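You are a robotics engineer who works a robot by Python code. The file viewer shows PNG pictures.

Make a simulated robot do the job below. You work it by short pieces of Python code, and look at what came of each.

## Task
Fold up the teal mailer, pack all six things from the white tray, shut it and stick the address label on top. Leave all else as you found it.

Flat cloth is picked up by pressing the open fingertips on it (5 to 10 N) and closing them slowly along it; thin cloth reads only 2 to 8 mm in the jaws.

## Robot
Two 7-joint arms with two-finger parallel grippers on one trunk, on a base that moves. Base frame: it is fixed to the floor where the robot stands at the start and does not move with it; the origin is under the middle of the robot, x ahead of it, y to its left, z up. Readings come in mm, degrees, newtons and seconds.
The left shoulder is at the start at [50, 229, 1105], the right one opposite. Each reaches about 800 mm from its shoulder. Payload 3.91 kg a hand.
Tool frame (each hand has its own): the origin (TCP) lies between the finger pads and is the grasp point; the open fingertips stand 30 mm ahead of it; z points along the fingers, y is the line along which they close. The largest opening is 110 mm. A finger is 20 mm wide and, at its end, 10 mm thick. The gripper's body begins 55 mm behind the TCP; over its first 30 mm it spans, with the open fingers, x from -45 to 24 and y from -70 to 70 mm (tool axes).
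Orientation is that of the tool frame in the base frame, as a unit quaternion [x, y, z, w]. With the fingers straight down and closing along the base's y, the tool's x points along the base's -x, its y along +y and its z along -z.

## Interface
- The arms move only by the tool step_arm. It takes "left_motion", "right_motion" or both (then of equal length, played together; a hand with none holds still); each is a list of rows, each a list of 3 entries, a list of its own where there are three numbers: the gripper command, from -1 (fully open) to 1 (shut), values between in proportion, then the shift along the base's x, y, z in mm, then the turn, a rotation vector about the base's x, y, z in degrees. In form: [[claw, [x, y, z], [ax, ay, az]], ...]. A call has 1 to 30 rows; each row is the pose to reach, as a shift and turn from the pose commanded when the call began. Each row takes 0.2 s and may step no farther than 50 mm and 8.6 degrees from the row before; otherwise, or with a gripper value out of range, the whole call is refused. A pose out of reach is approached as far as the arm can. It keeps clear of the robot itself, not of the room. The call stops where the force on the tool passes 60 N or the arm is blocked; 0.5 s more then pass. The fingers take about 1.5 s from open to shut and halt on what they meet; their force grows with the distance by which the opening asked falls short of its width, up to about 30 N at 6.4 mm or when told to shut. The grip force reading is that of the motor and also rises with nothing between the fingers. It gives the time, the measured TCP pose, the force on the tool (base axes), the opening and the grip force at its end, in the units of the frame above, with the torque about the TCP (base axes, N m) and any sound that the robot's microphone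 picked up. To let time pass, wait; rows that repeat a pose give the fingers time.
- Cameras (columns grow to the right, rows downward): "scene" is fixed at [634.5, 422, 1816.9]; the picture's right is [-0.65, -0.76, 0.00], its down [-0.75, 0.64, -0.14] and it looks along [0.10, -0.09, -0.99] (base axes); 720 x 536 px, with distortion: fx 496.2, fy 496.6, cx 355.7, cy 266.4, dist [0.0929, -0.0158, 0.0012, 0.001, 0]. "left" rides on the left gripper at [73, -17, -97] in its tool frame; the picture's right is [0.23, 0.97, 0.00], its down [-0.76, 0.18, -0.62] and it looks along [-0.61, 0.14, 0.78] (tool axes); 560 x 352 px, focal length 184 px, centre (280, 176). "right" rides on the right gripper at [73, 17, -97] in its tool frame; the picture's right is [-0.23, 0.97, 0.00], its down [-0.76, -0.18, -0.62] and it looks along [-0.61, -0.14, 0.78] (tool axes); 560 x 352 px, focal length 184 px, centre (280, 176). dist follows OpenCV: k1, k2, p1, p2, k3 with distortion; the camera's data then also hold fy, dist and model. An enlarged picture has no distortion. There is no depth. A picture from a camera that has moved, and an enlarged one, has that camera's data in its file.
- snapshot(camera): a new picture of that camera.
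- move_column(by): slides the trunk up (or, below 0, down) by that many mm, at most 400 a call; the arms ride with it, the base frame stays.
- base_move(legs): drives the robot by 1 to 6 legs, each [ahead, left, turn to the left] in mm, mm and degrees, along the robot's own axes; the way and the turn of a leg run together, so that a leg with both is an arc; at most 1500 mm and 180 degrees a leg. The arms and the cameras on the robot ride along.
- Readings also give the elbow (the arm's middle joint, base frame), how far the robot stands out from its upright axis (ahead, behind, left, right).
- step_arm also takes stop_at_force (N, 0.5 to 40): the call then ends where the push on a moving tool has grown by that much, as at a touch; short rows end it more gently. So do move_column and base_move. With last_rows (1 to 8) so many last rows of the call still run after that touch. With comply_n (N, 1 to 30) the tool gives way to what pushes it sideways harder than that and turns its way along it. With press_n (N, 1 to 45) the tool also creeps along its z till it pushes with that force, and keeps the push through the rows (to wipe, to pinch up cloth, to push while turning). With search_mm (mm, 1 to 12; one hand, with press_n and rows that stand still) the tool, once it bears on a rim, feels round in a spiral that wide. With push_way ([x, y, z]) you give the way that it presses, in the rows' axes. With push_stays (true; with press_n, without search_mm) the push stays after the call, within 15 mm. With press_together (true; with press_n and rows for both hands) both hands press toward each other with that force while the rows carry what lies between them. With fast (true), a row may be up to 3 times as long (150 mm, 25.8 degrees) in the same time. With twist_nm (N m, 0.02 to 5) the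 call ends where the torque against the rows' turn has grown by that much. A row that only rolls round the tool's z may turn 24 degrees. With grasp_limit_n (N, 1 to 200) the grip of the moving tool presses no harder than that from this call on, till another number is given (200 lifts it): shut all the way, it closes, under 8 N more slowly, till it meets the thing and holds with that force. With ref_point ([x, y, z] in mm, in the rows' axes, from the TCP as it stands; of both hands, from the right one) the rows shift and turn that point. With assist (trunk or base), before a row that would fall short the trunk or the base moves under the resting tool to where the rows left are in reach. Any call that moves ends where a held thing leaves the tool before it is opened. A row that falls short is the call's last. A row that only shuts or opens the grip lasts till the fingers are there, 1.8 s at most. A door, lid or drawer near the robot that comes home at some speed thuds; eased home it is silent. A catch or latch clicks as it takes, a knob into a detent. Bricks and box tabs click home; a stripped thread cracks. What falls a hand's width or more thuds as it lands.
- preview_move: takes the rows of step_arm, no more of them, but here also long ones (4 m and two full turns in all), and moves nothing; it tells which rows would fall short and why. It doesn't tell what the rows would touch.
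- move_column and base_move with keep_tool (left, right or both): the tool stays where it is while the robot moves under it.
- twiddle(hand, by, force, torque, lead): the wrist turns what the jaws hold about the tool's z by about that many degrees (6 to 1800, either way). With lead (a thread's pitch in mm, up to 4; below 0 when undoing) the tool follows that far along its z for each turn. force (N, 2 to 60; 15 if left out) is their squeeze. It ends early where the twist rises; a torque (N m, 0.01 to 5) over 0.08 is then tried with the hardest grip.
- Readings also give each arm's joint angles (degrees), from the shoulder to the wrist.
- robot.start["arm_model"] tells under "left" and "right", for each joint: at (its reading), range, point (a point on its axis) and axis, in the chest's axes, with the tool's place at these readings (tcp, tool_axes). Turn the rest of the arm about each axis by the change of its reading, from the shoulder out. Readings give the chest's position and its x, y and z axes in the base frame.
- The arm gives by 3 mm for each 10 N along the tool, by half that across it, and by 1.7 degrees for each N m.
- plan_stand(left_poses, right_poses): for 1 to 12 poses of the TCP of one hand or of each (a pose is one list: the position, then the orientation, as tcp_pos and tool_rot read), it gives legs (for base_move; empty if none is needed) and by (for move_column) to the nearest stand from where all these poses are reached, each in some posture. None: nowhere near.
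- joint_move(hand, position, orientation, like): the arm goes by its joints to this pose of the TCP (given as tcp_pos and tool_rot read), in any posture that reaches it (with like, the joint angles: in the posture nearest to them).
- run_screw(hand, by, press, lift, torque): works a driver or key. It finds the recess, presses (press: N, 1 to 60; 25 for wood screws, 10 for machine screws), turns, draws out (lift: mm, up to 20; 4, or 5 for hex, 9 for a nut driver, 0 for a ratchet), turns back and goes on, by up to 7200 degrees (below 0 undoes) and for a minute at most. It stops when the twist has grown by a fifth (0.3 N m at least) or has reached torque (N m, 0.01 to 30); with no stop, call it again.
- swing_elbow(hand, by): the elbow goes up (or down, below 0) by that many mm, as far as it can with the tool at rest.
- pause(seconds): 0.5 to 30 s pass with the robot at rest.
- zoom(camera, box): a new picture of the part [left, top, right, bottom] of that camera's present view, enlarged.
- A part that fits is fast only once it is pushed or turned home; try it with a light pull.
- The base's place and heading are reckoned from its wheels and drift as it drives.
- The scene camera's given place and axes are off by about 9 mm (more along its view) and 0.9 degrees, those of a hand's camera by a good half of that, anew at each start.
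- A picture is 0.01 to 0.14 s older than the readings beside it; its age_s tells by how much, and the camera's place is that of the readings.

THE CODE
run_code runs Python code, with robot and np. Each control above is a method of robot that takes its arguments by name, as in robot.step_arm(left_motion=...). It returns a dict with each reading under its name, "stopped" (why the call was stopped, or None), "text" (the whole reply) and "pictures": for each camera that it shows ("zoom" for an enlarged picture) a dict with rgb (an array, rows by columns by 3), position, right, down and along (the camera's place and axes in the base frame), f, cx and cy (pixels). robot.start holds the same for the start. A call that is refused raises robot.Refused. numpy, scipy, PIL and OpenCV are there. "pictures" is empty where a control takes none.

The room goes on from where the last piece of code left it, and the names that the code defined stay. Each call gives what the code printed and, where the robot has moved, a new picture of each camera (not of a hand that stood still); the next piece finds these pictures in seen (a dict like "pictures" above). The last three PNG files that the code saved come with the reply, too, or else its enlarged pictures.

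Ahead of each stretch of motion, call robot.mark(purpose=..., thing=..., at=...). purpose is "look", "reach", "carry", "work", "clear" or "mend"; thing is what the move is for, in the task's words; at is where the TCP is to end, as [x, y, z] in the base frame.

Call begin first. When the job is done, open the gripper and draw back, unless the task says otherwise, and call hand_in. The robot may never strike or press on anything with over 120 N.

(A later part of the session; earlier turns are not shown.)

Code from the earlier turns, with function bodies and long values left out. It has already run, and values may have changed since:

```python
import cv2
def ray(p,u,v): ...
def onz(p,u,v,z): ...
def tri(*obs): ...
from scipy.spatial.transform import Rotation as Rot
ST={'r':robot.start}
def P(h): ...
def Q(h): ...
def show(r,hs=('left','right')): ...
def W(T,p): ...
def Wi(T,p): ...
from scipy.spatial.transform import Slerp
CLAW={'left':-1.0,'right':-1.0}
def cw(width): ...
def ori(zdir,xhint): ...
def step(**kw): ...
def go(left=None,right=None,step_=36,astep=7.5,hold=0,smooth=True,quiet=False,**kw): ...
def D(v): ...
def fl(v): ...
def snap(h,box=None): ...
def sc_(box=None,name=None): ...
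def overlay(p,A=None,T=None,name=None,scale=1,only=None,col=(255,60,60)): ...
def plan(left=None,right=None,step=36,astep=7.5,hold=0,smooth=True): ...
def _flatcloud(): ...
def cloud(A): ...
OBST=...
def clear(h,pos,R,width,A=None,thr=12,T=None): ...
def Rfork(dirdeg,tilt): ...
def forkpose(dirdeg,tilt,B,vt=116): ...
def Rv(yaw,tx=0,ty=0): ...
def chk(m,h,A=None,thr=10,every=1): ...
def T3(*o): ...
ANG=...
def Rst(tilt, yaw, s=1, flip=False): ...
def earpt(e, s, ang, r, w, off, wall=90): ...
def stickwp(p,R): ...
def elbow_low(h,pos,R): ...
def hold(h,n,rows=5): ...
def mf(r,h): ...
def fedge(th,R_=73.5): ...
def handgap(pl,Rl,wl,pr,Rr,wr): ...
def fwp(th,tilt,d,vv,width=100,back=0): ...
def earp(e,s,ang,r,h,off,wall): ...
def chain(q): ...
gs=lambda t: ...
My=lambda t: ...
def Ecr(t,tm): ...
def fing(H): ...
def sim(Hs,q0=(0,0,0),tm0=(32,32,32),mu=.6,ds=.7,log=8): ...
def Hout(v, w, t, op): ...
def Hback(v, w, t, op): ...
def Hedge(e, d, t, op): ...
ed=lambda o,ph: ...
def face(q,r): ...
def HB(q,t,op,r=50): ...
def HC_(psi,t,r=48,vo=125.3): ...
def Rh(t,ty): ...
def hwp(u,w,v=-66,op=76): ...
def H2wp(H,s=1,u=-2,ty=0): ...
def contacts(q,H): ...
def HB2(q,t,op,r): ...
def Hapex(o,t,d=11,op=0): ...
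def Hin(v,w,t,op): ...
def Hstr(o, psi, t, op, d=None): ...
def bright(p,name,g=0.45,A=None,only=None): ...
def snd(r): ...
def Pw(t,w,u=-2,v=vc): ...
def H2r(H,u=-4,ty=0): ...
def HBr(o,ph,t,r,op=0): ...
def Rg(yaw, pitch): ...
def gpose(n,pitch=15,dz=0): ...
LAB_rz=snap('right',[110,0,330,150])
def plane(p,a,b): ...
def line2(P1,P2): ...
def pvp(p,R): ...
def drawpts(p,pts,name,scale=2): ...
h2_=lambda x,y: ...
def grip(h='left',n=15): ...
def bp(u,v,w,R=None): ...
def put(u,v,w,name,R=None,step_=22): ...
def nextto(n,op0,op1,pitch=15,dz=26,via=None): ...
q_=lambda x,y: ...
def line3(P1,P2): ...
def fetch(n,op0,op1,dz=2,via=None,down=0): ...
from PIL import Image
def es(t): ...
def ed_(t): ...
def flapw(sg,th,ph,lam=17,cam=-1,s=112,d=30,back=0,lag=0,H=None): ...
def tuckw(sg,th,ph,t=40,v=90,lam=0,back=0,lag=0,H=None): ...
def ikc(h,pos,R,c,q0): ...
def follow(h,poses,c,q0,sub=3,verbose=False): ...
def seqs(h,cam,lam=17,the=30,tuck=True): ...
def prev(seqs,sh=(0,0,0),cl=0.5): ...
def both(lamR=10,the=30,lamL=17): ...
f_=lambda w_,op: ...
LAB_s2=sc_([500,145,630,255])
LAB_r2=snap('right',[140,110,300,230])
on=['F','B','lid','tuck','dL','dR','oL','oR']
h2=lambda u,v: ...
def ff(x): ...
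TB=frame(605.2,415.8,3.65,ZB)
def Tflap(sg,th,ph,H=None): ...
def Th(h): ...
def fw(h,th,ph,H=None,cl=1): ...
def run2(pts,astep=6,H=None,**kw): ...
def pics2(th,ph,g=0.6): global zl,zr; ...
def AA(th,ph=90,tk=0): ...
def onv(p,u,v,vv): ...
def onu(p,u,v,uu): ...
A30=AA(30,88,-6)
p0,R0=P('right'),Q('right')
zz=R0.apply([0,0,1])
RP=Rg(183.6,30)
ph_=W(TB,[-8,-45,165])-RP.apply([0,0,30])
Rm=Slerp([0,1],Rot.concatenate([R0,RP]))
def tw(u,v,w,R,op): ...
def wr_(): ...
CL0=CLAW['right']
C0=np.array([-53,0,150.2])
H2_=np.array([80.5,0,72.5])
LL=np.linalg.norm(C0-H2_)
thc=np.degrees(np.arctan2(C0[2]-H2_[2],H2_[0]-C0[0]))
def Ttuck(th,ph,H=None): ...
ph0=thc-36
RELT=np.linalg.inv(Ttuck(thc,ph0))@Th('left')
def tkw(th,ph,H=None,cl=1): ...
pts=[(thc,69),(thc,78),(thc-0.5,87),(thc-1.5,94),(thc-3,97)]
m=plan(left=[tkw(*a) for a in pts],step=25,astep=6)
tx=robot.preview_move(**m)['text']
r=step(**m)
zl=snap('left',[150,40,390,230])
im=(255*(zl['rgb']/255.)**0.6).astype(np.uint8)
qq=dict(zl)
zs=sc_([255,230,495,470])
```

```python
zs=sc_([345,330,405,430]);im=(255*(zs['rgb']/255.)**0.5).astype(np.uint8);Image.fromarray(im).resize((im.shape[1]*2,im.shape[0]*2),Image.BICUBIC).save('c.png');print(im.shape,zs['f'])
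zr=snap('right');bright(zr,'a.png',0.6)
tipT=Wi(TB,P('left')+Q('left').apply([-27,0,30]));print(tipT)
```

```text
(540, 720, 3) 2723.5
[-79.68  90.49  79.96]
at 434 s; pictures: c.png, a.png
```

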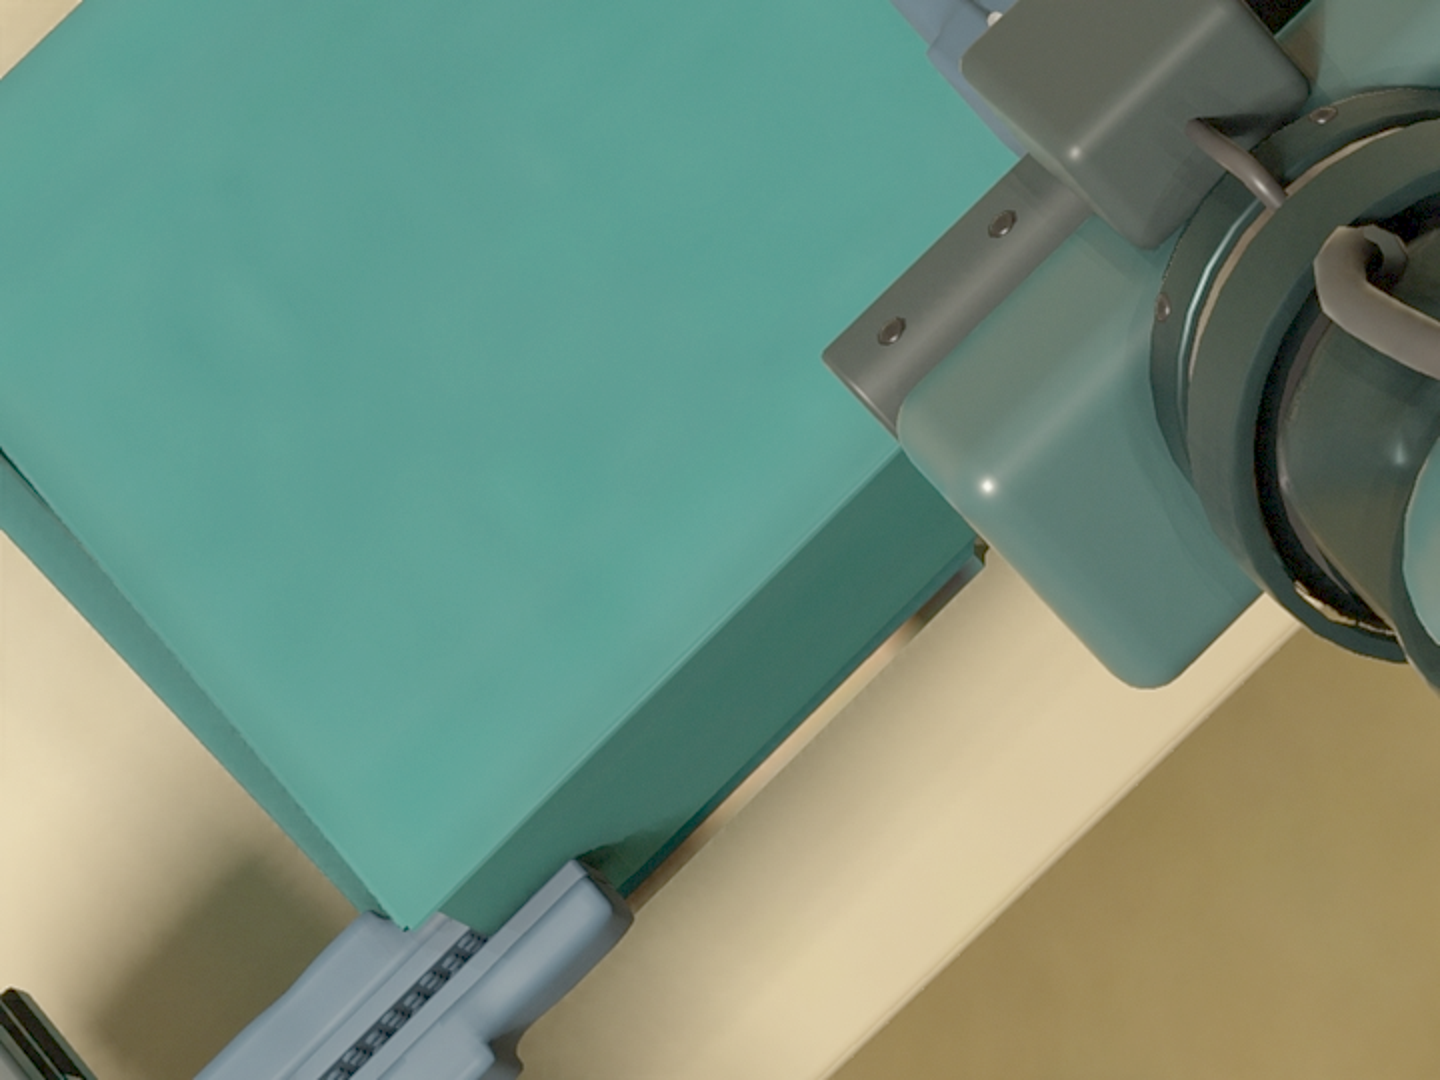

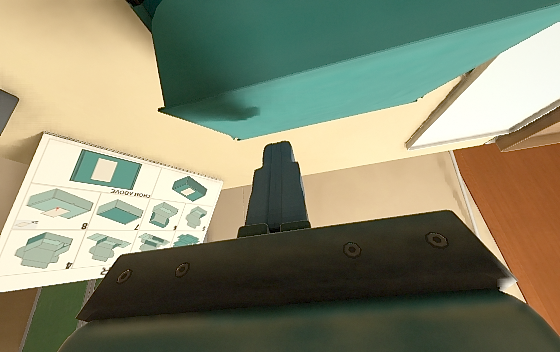

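```python
H3=np.array([84.5,0,72.5])
RP2=Rg(183.6,12)
def lidp(th,s,v,up,R=RP2):   # right fingertip centre 'up' mm over the lid's top face
    q=H3+s*es(th)-(1.5+up)*ed_(th)+[0,v,0];return (W(TB,q)-R.apply([0,0,30]),R,1)
m=plan(left=[tkw(25,97),tkw(23,97),tkw(21.3,97)],right=[lidp(21.3,128,-15,14)],step=7,astep=4);tx=robot.preview_move(**m)['text'];print(len(m['left_motion']),tx);assert 'every row' in tx
print(handgap(*tkw(21.3,97)[:2],2,*lidp(21.3,128,-15,14)[:2],0),clear('right',*lidp(21.3,128,-15,14)[:2],0,AA(21.3,88,97),20))
robot.mark(purpose='work',thing='tuck flap',at=fl(tkw(21.3,97)[0]))
r=step(**m,stop_at_force=5);show(r);snd(r);print(r['left_wrist_torque'],TB[:3,:3].T@(P('left')-tkw(21.3,97)[0]))
zs=sc_([345,330,405,430]);im=(255*(zs['rgb']/255.)**0.5).astype(np.uint8);Image.fromarray(im).resize((im.shape[1]*2,im.shape[0]*2),Image.BICUBIC).save('c.png')
zl=snap('left',[150,40,390,230]);Image.fromarray((255*(zl['rgb']/255.)**0.6).astype(np.uint8)).resize((1120,704),Image.BICUBIC).save('b0.png')
```

```text
9 every row is in reach
103.43169794446763 f+-lid:12 f--lid:12
t 436.1 stopped None
  left [524.8 531.3 912.3] z [0.067, -0.998, 0.002] x [0.246, 0.018, 0.969] F [1.1, 0.1, -0.6] w 2.1 gf 30.8 q [66.3, 47.2, -118.0, 84.4, -154.2, -56.3, 45.3]
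  right [570.4 399.  985.3] z [0.205, 0.013, -0.979] x [-0.976, -0.067, -0.205] F [-0.5, 1.1, 1.2] w 0.0 gf 23.2 q [89.2, 18.6, -99.5, 98.5, 76.1, -78.0, 78.6]
  sounds: []
[-0.14, 0.18, 0.08] [-0.12 -0.07 -0.44]
at 436 s; pictures: scene, right, left, c.png, b0.png
```

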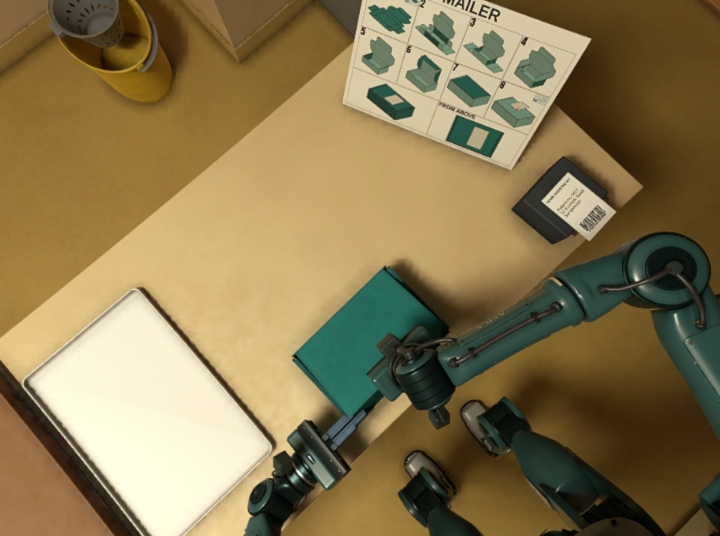

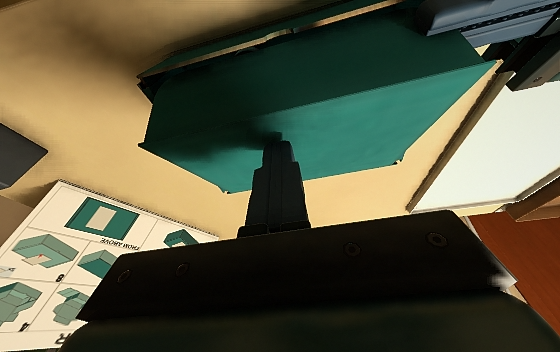

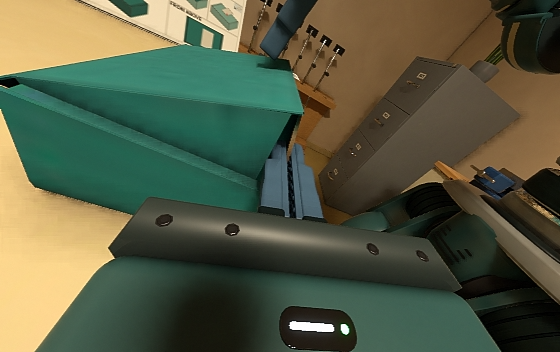

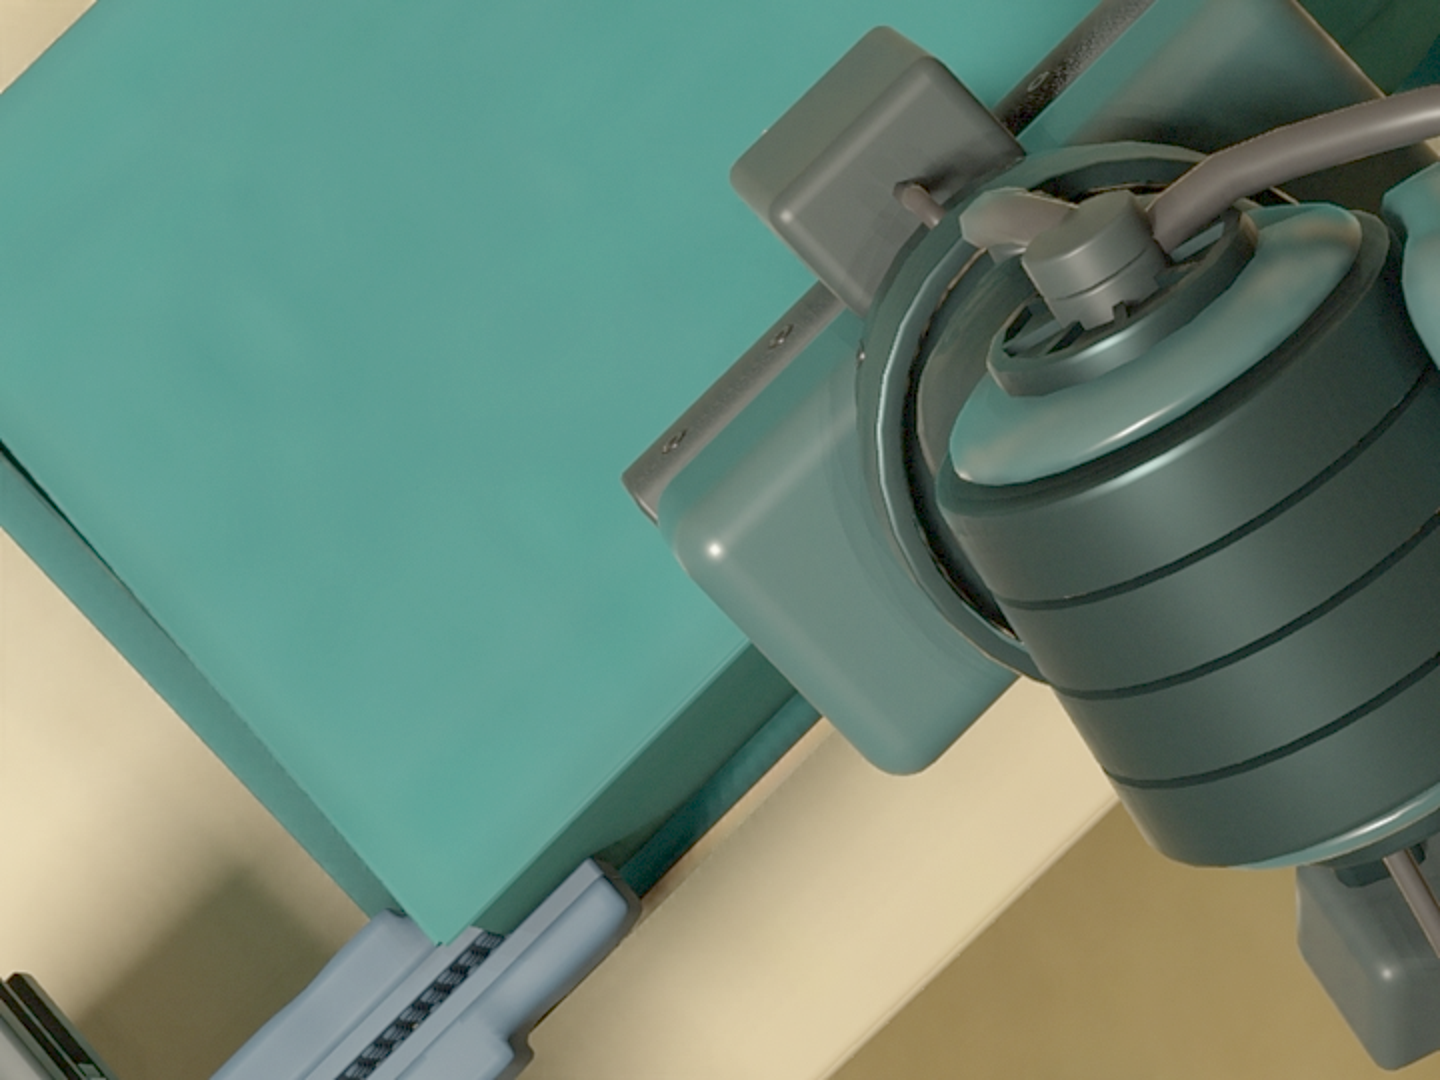

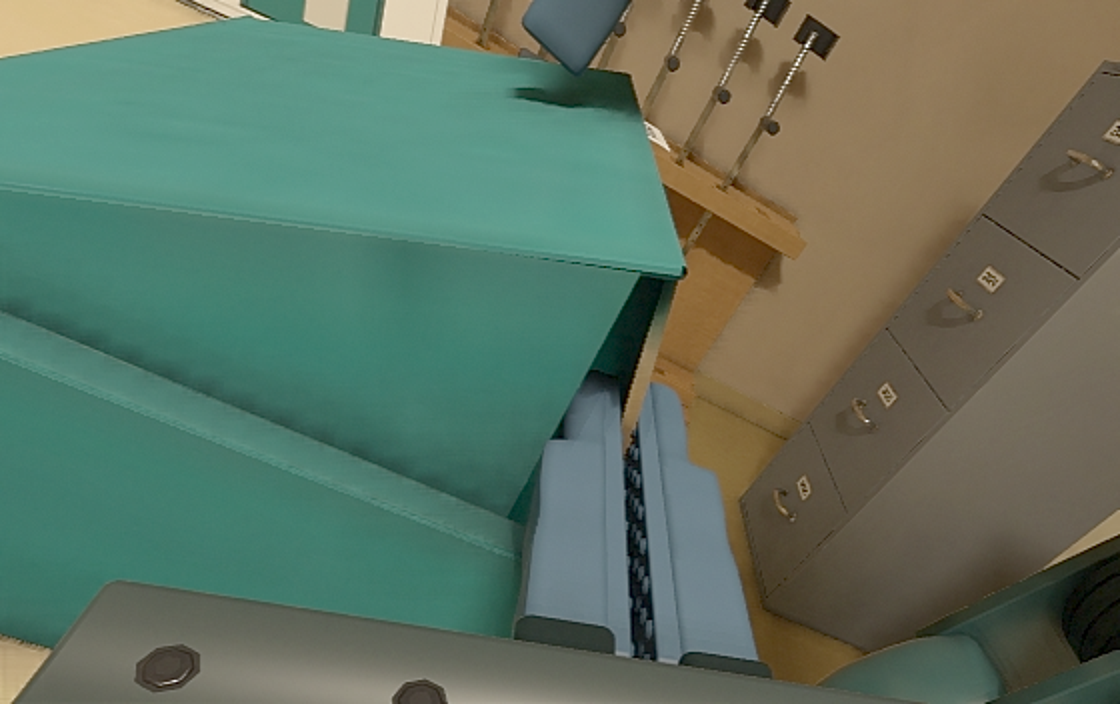

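```python
robot.mark(purpose='reach',thing='mailer lid',at=fl(lidp(21.3,128,-15,6.5)[0]))
r=go(right=[lidp(21.3,128,-15,6.5)],step_=4,quiet=True);show(r,['right'])
p0,R0=P('left'),Q('left');yo=R0.apply([0,1,0]);yo=yo*np.sign(-yo@D([1,0,0]));zz=R0.apply([0,0,1])
robot.mark(purpose='clear',thing='tuck flap',at=fl(p0-zz*60))
r=step(left_motion=[[cw(8),fl(yo*1.5),[0,0,0]],[cw(8),fl(yo*3),[0,0,0]],[cw(8),fl(yo*3),[0,0,0]]]);show(r)
r=go(left=[(p0+yo*3.5-zz*14+[0,0,1],R0,cw(8)),(p0+yo*4-zz*42+[0,0,2],R0,cw(8)),(p0-zz*70+[0,0,6],R0,cw(8))],step_=16,quiet=True);show(r);snd(r)
zl=snap('left');Image.fromarray((255*(zl['rgb']/255.)**0.6).astype(np.uint8)).resize((1120,704),Image.BICUBIC).save('b0.png')
zr=snap('right');Image.fromarray((255*(zr['rgb']/255.)**0.6).astype(np.uint8)).resize((1120,704),Image.BICUBIC).save('a.png')
```

```text
t 436.8 stopped None
  right [568.5 398.8 979.1] z [0.207, 0.013, -0.978] x [-0.976, -0.067, -0.207] F [0.3, -0.3, 0.4] w 0.0 gf 23.6 q [88.9, 18.6, -100.8, 98.7, 75.3, -76.8, 79.3]
t 437.5 stopped None
  left [522.7 531.5 915.9] z [0.068, -0.998, -0.006] x [0.244, 0.01, 0.97] F [0.0, 0.1, 1.1] w 7.9 gf 0.4 q [66.4, 47.6, -118.0, 85.2, -154.4, -55.6, 44.8]
  right [568.5 398.5 979.1] z [0.205, 0.013, -0.979] x [-0.976, -0.067, -0.205] F [0.4, 0.2, 0.7] w 0.0 gf 23.2 q [88.9, 18.6, -100.8, 98.8, 75.4, -76.8, 79.3]
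t 439.2 stopped None
  left [520.7 600.3 917. ] z [0.067, -0.998, -0.001] x [0.247, 0.015, 0.969] F [0.2, 0.3, 0.3] w 7.7 gf 0.0 q [67.6, 53.7, -120.5, 81.2, -157.7, -65.5, 47.8]
  right [568.3 398.5 979.2] z [0.205, 0.013, -0.979] x [-0.976, -0.067, -0.205] F [-0.6, 0.7, 1.0] w 0.0 gf 23.3 q [88.9, 18.6, -100.8, 98.7, 75.4, -76.8, 79.3]
  sounds: []
at 439 s; pictures: scene, right, left, b0.png, a.png
```

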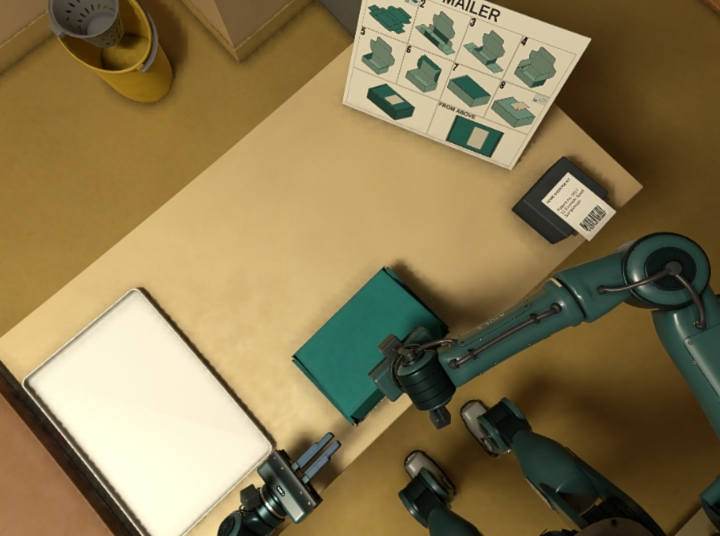

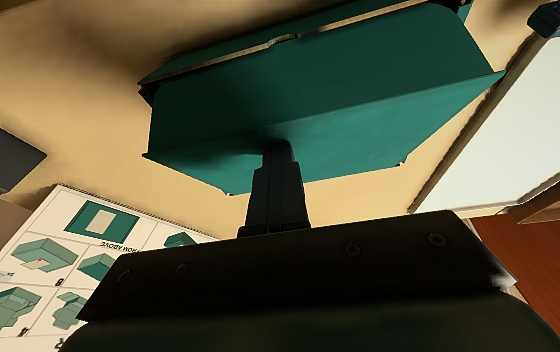

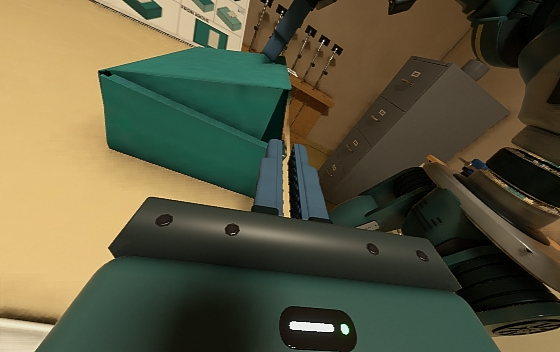

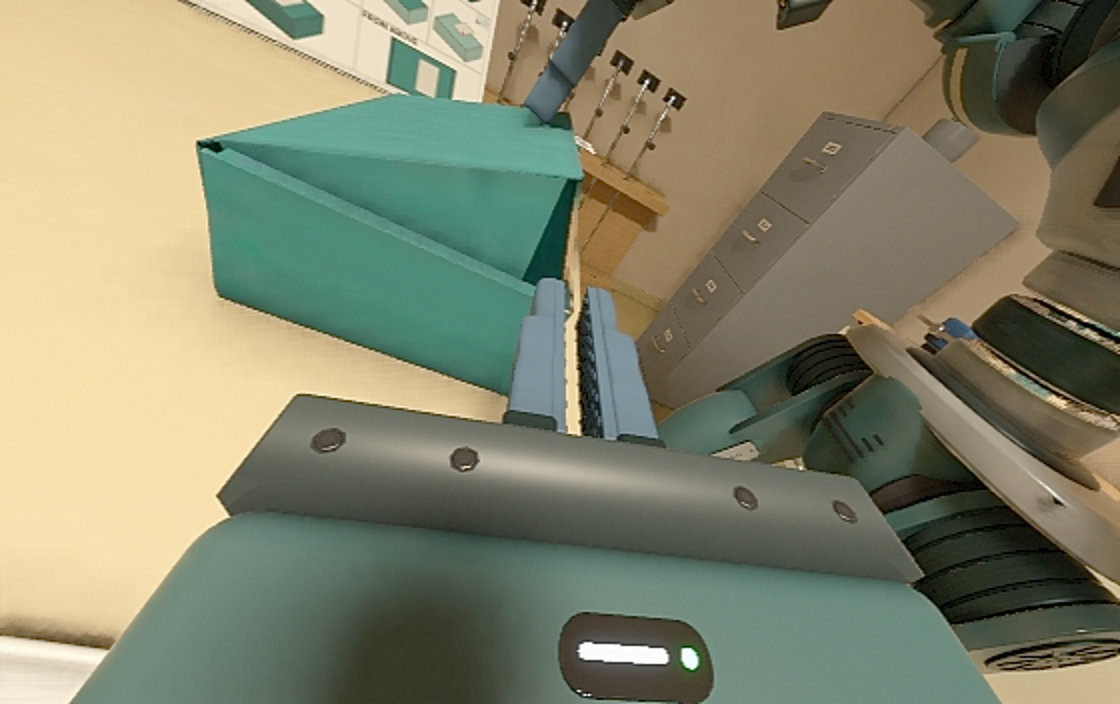

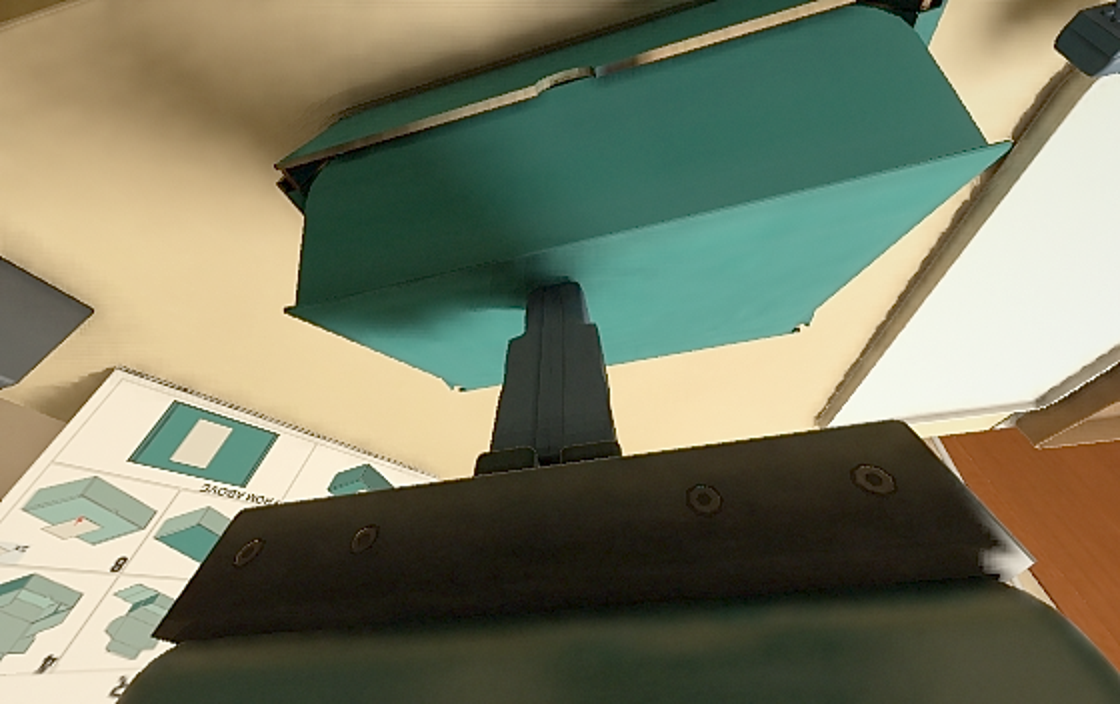

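```python
lp=lambda th:lidp(th,128,-15,10*np.sin(np.radians(12+max(th,0))))
robot.mark(purpose='work',thing='mailer lid',at=fl(lp(-0.5)[0]))
r=go(right=[lp(a) for a in(17,12,7,3,-0.5)],step_=7,quiet=True,stop_at_force=16);show(r,['right']);snd(r);print(Wi(TB,P('right')+Q('right').apply([10,0,30])))
zl=snap('left');Image.fromarray((255*(zl['rgb']/255.)**0.6).astype(np.uint8)).resize((1120,704),Image.BICUBIC).save('b0.png')
zr=snap('right');Image.fromarray((255*(zr['rgb']/255.)**0.6).astype(np.uint8)).resize((1120,704),Image.BICUBIC).save('a.png')
zs=sc_([275,245,475,445]);bright(zs,'c.png',0.7)
```

```text
t 442.0 stopped None
  right [555.4 396.5 926.4] z [0.21, 0.018, -0.977] x [-0.976, -0.054, -0.211] F [-0.7, 0.3, 2.0] w 0.0 gf 23.6 q [83.3, 18.5, -103.9, 99.1, 68.5, -73.1, 82.8]
  sounds: []
[-54.37 -15.88  72.67]
at 442 s; pictures: scene, right, b0.png, a.png, c.png
```

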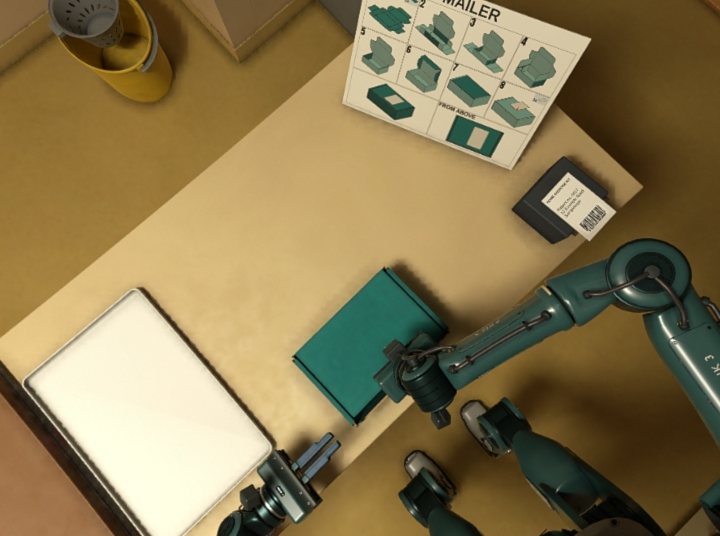

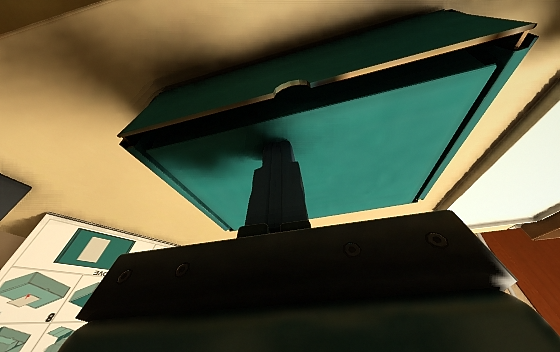

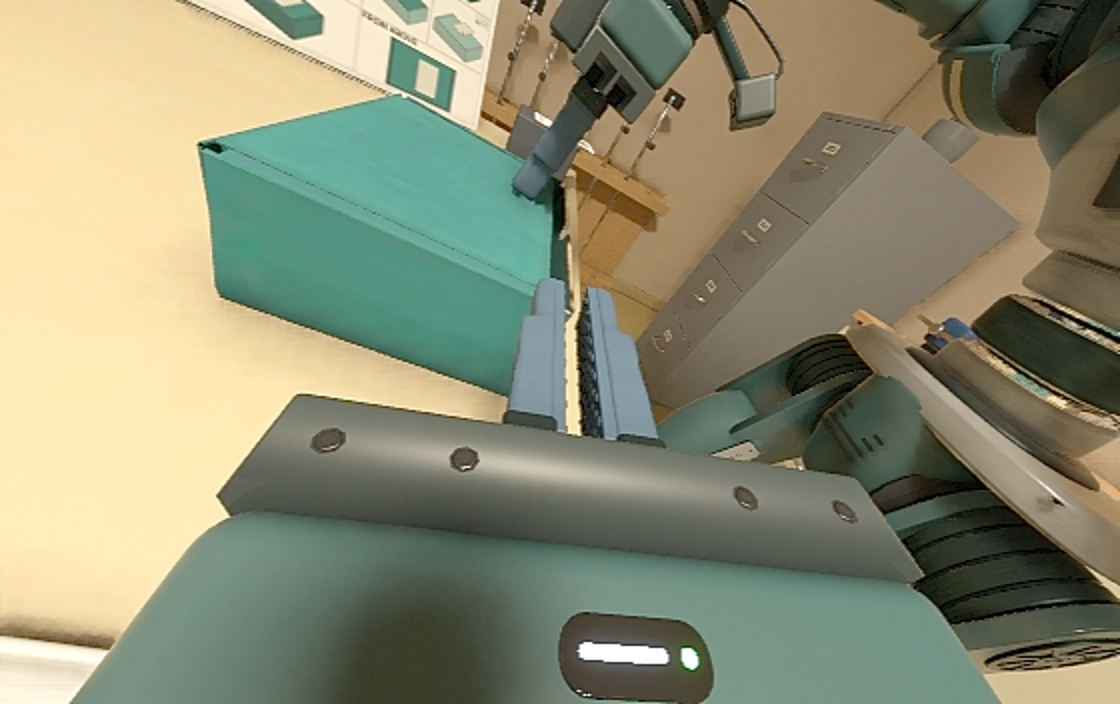

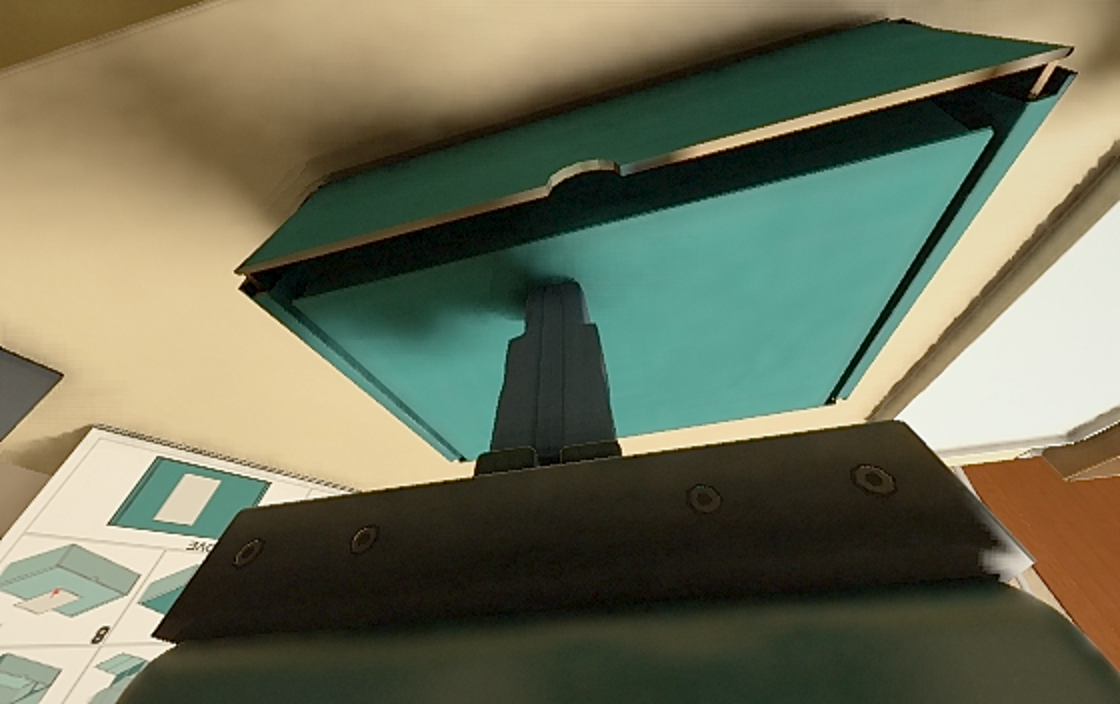

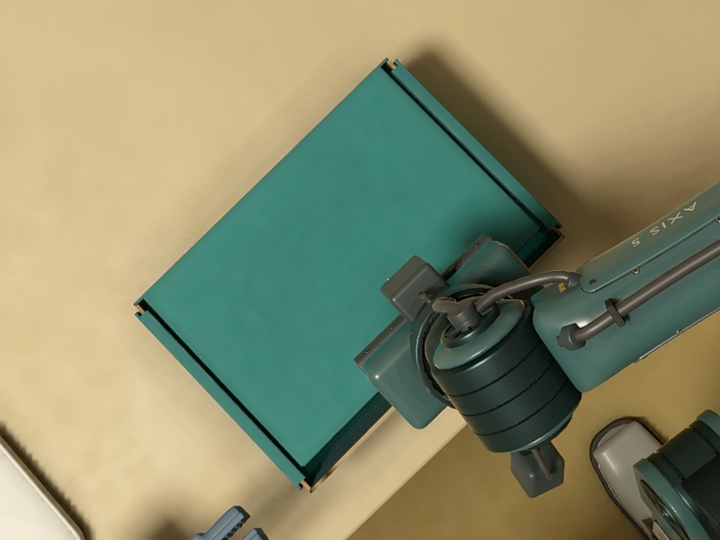

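```python
src=np.float32([(769,694),(1077,815),(993,974),(698,858)]);dst=np.float32([(80,124.5),(80,-124.5),(-80,-124.5),(-80,124.5)])
Hm=cv2.getPerspectiveTransform(src,dst);lc=cv2.perspectiveTransform(np.float32([[(888,770),(981,806),(926,921),(834,885)]]),Hm)[0];print(lc.round(1),lc.mean(0))
print(tri((LAB_s2,605,329),(LAB_r2,111,148)),tri((LAB_s2,481,472),(LAB_r2,274,104)))
for zz_ in(895,899,903): print(zz_,[onz(LAB_s2,*q,zz_).round(1) for q in[(252,274),(378,137),(605,329),(481,472)]],[onz(LAB_r2,*q,zz_).round(1) for q in[(111,148),(274,104)]])
zs=sc_([500,145,630,255]);print(np.abs(zs['rgb'].astype(int)-LAB_s2['rgb']).mean())
zl=snap('left',[240,40,320,90]);bright(zl,'b0.png',0.7)
bright(LAB_rz,'a.png',0.7);print(LAB_rz['position'])
```

```text
[[ 56.5  18.8]
 [ 56.9 -56.6]
 [-57.  -58.5]
 [-57.1  18.6]] [ -0.16 -19.44]
(array([495.15, -92.23, 897.57]), [1.5574899329638066, 1.5574899329638514]) (array([485.32, -16.37, 899.04]), [1.264677777075299, 1.2646777770752375])
895 [array([598.3,  -6.3, 895. ]), array([606.7, -81.7, 895. ]), array([494.1, -95.4, 895. ]), array([484.6, -19.7, 895. ])] [array([497.3, -92.8, 895. ]), array([488.3, -17.1, 895. ])]
899 [array([598.5,  -4.5, 899. ]), array([606.8, -79.5, 899. ]), array([494.7, -93.1, 899. ]), array([485.2, -17.8, 899. ])] [array([493.7, -88.8, 899. ]), array([484.9, -15. , 899. ])]
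903 [array([598.6,  -2.6, 903. ]), array([606.9, -77.3, 903. ]), array([495.3, -90.9, 903. ]), array([485.8, -15.9, 903. ])] [array([490. , -84.8, 903. ]), array([481.5, -12.9, 903. ])]
3.5333701989026065
[ 503.08   -1.1  1055.92]
at 442 s; pictures: b0.png, a.png
```

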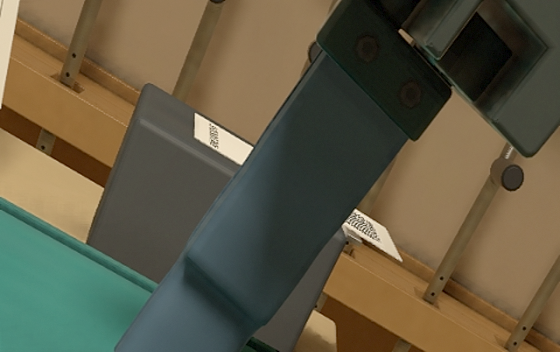

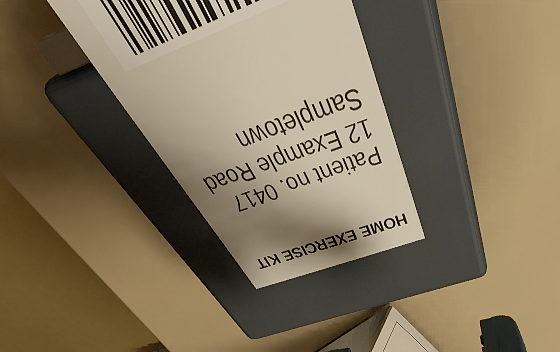

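```python
print(tri((LAB_s2,252,274),(LAB_rz,425,239)),tri((LAB_s2,378,137),(LAB_rz,256,289)))
print('left cam',[tri((LAB_s2,*a),(zl,*b)) for a,b in[((252,274),(195,137)),((378,137),(194,112)),((605,329),(386,229)),((481,472),(402,262))]])
def Rlab(yaw,pitch,side):
    y,p=np.radians(yaw),np.radians(pitch);z=np.array([np.cos(y)*np.cos(p),np.sin(y)*np.cos(p),-np.sin(p)]);return ori(z,side*np.array([-np.sin(y),np.cos(y),0]))
c=np.array(ST['r']['chest position'])
for side in(1,-1):
    RL=Rlab(6.7,0,side);e=np.array([490,-54,898.]);g=e+RL.apply([0,0,21-30])
    RPl=Rlab(3.6,12,side);gp=W(TB,[-36,-19,96])-RPl.apply([0,0,30])
    ps=[(P('right'),Q('right')),(P('right')+[-10,-20,45],Q('right')),(np.array([450,150,965.]),Slerp([0,1],Rot.concatenate([Q('right'),RL]))(0.6)),(g-RL.apply([0,0,55]),RL),(g,RL),(g-RL.apply([0,0,60])+[0,0,30],RL),(np.array([470,200,950.]),Rlab(20,8,side)),(gp,RPl),(gp-RPl.apply([0,0,50]),RPl)]
    print(side,follow('right',ps,c,ST['r']['right_joint angles'],verbose=True)[:2]);print(prev({'right':ps[1:]})[:300])
```

```text
(array([598.45,  -5.6 , 896.8 ]), [0.12175674174537246, 0.12175674174541189]) (array([606.76, -80.4 , 897.57]), [0.12274694842847586, 0.12274694842857987])
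left cam [(array([598.93,  -7.31, 892.74]), [0.6834990387525646, 0.6834990387526267]), (array([608.29, -82.72, 892.71]), [1.6575707186323572, 1.6575707186324453]), (array([494.29, -97.23, 891.65]), [0.6271410245294776, 0.6271410245295961]), (array([484.91, -21.3 , 891.73]), [0.8592605772825489, 0.8592605772825971])]
    [  87.   23. -101.  106.   72.  -77.   83.] e0.0 elb [ 452.   83. 1214.] wr [ 505.  373. 1157.]
    [  61.   94. -112.  140.  -38.  -30.  168.] e0.1 elb [ 156. -123. 1225.] wr [ 298.   82. 1057.]
    [ 132.  147. -147.   99.  -23.   36.  154.] e35.7 elb [ -16.   10. 1047.] wr [ 235. -113.  936.]
    [ 143.  147. -147.   97.  -42.   35.  172.] e49.4 elb [  22.   10. 1018.] wr [ 285. -119.  949.]
    [ 129.  147. -147.  103.  -14.   32.  147.] e17.4 elb [ -26.   10. 1058.] wr [231. -98. 947.]
    [ 105.   99. -147.  143.  -21.  -23.  172.] e92.4 elb [ 129. -120. 1205.] wr [ 307.   89. 1083.]
    [  3.  13. -55. 110. -58. -58. 159.] e0.0 elb [190. 133. 927.] wr [356. 381. 964.]
    [-18.   2. -42. 117. -68. -42. 147.] e0.0 elb [ 77. 189. 932.] wr [307. 378. 974.]
1 (np.float64(92.36313501297576), np.float64(2.842170943040401e-14))
right hand would fall short: row 7 (row 7: the arm would meet the robot's body; short by 102.0 mm and 10.0 degrees; another posture of the arm reaches the last pose; with assist the robot looks for a place from which the rows are in reach)
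    [  87.   23. -101.  106.   72.  -77.   83.] e0.0 elb [ 452.   83. 1214.] wr [ 505.  373. 1157.]
    [ 28.  70. -83. 144. -27. -86.  38.] e9.6 elb [ 223.  -96. 1121.] wr [ 290.  187. 1045.]
    [ 12.  86. -89.  96. -94. -76.  81.] e0.0 elb [ 170. -120. 1189.] wr [238. -84. 898.]
    [ 16.  82. -84.  94. -93. -67.  80.] e0.0 elb [ 179. -117. 1174.] wr [292. -77. 898.]
    [ 11.  91. -87. 102. -94. -76.  80.] e0.0 elb [ 164. -123. 1218.] wr [233. -84. 928.]
    [ 23.  74. -85. 130. -70. -53.  30.] e0.0 elb [ 203. -104. 1134.] wr [293. 136. 976.]
    [ 25.  22. -78. 110. -48. -76.  -6.] e0.0 elb [289.  88. 967.] wr [356. 381. 964.]
    [ 16.  23. -77. 117. -55. -78. -11.] e0.0 elb [247.  84. 951.] wr [307. 378. 974.]
-1 (np.float64(9.574241585139783), np.float64(2.842170943040401e-14))
right hand would fall short: row 2, 3 (row 2: joint 4 at its end (1 is at the shoulder); short by 50.0 mm and 14.0 degrees; another posture of the arm reaches the last pose; with assist the robot looks for a place from which the rows are in reach)
at 442 s; pictures: scene
```

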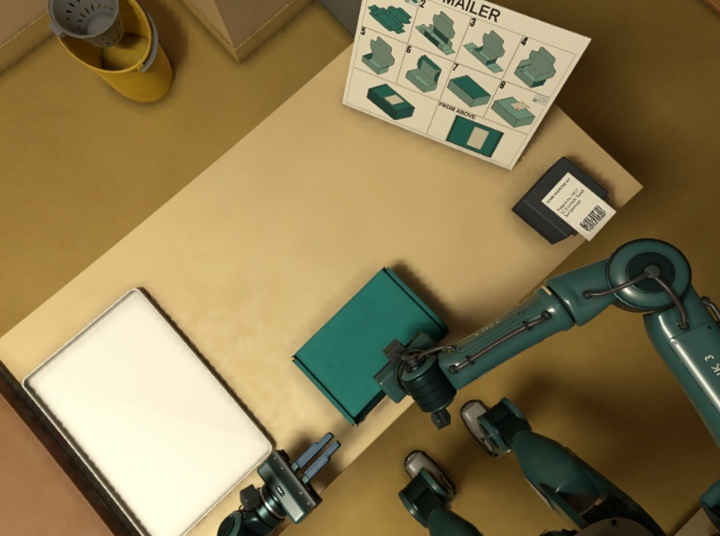

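```python
s=sc_();print([onz(s,*q,820).round(0) for q in[(278,536),(643,186)]])
OBST['label']=([484,-96,893],[610,-4,901])
RL=Rlab(6.7,0,-1);eL=np.array([490,-54.5,897.]);pre=eL-RL.apply([0,0,52])
Sl=Slerp([0,1],Rot.concatenate([Q('right'),RL]))
wr=[(P('right')+[-1,-3,26],Q('right'),1),(np.array([535,285,955.]),Sl(0.33),cw(10)),(np.array([490,130,922.]),Sl(0.75),cw(26)),(np.array([438,-15,900.]),Sl(0.98),cw(36)),(pre,RL,cw(36))]
m=plan(right=wr,step=38);ANG.update(AA(0,88,85));chk(m,'right',thr=15);tx=robot.preview_move(**m)['text'];print(len(m['right_motion']),tx);assert 'every row' in tx
robot.mark(purpose='reach',thing='address label',at=fl(pre))
r=step(**m);show(r,['right']);snd(r);print(P('right')-pre,r['right_elbow'])
zr=snap('right',[180,20,380,200]);Image.fromarray((255*(zr['rgb']/255.)**0.7).astype(np.uint8)).resize((1120,704),Image.BICUBIC).save('a.png')
zs=sc_([275,245,475,445]);bright(zs,'c.png',0.7)
zl=snap('left',[80,20,330,220]);bright(zl,'b.png',0.7)
```

```text
[array([447., 774., 820.]), array([ 488., -214.,  820.])]
  row 16 body-table:14
  row 17 body-table:9
  row 18 body-table:7
  row 19 body-table:7
20 every row is in reach
t 446.5 stopped None
  right [439.1 -59.5 896.7] z [0.993, 0.117, 0.001] x [0.117, -0.993, -0.001] F [-0.9, -0.2, 0.1] w 36.3 gf 0.1 q [43.9, 84.2, -121.5, 95.8, -91.4, -77.2, 80.5]
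  sounds: []
[ 0.74  1.07 -0.3 ] [187.6, -117.1, 1188.2]
at 447 s; pictures: scene, right, a.png, c.png, b.png
```

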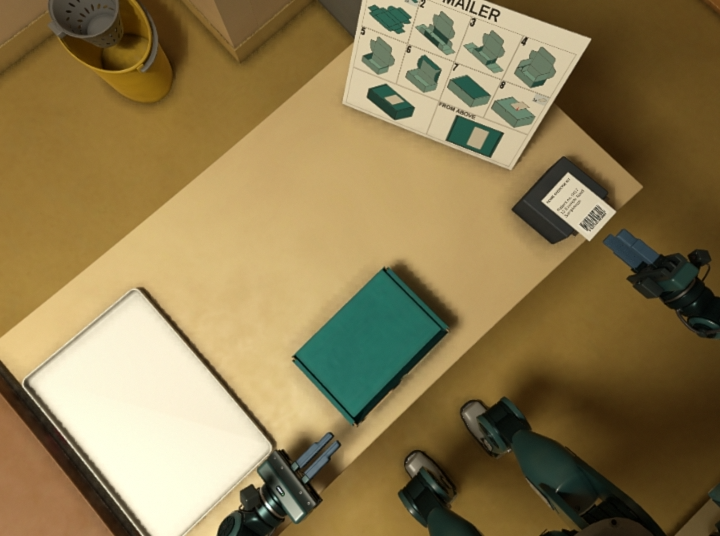

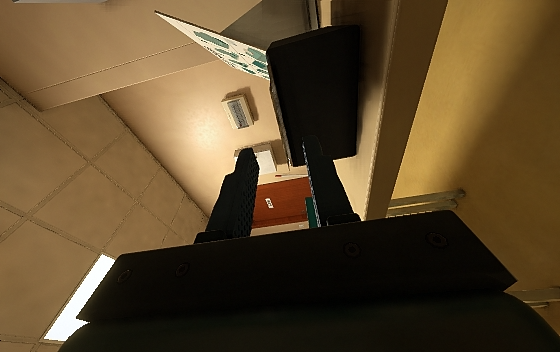

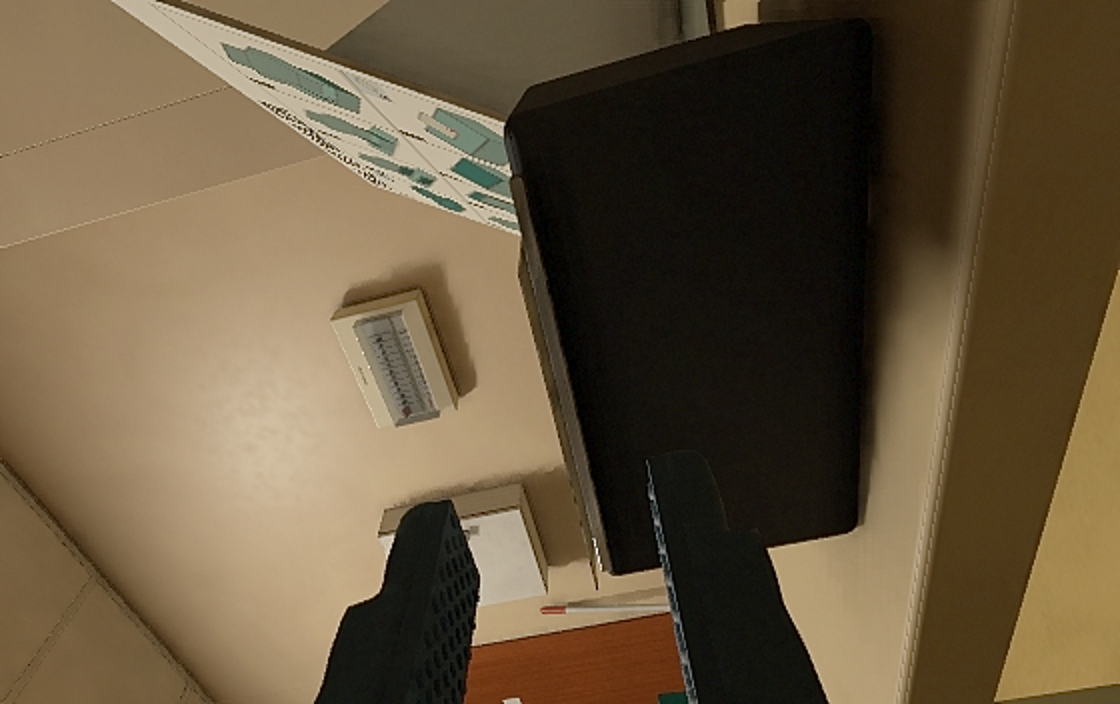

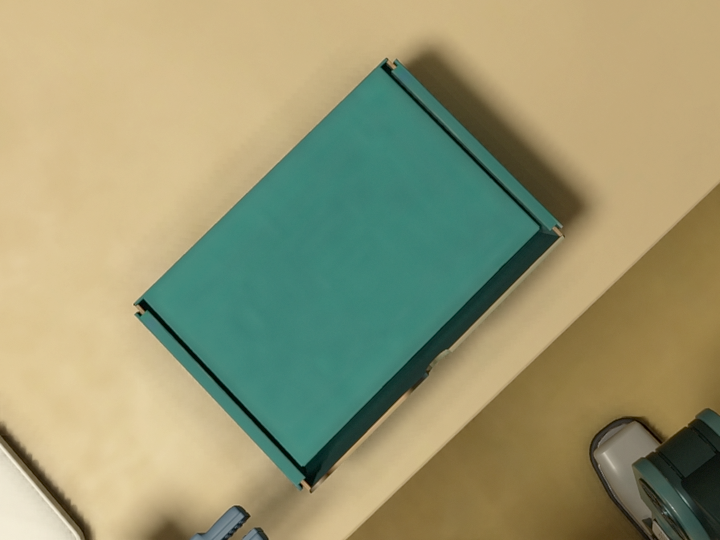

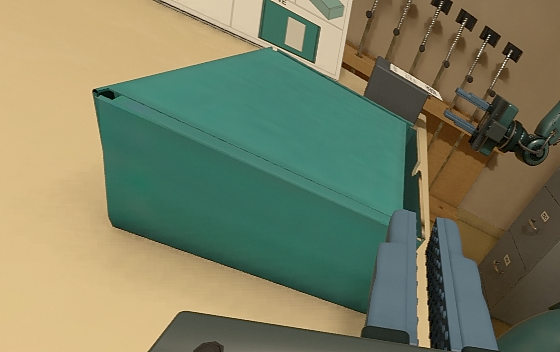

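```python
a1=tri((LAB_s2,605,329),(zr,*h2(518,268)));a2=tri((LAB_s2,481,472),(zr,*h2(597,588)));print(a1,a2)
zs=sc_([560,180,680,290]);bright(zs,'c.png',0.8)
# pad faces as the same camera sees them, to take out its offset
for nm,q,yy in(('upper',(452,502),-18.15),('lower',(648,462),18.15)):
    o,d=ray(zr,*h2(*q));o=Q('right').inv().apply(o-P('right'));d=Q('right').inv().apply(d);t=(30-o[2])/d[2];print(nm,(o+d*t).round(1),yy)
print(Q('right').apply([0,1,0]))
```

```text
(array([494.28, -94.79, 895.98]), [0.014736489487279052, 0.014736489487060706]) (array([485.2 , -19.87, 896.04]), [0.7851806337308245, 0.7851806337307506])
upper [  8.8 -20.2  30. ] -18.15
lower [ 8.7 17.5 30. ] 18.15
[ 0.  0. -1.]
at 447 s; pictures: c.png
```

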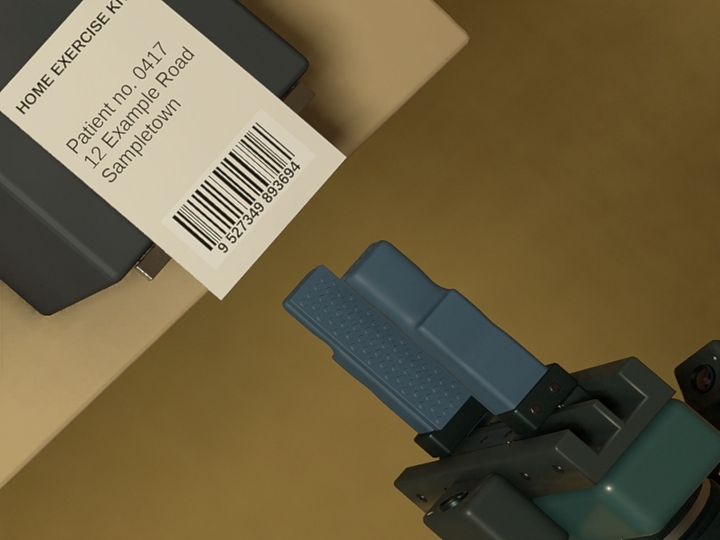

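```python
ax=np.array([np.cos(np.radians(6.7)),np.sin(np.radians(6.7)),0]);e0=(a1[0]+a2[0])/2
print(e0,[round(float((onz(zs,*q,zz_)-e0)@ax),1) for q,zz_ in[((221,299),896),((346,157),896),((152,282),894),((313,98),894),((136,266),894),((300,80),894),((122,275),893)]])
print(tri((zs,313,98),(zr,*h2(513,180))),tri((zs,152,282),(zr,*h2(603,572))))
z2=snap('right',[255,55,315,175]);Image.fromarray((255*(z2['rgb']/255.)**0.5).astype(np.uint8)).resize((1120,704),Image.BICUBIC).save('a.png')
```

```text
[489.74 -57.33 896.01] [-0.2, -0.0, 22.9, 23.6, 31.4, 31.8, 32.9]
(array([ 518.99, -102.19,  895.01]), [0.3806963798642027, 0.38069637986430577]) (array([507.31,  -4.52, 895.82]), [0.7466059465059287, 0.7466059465059294])
at 447 s; pictures: a.png
```

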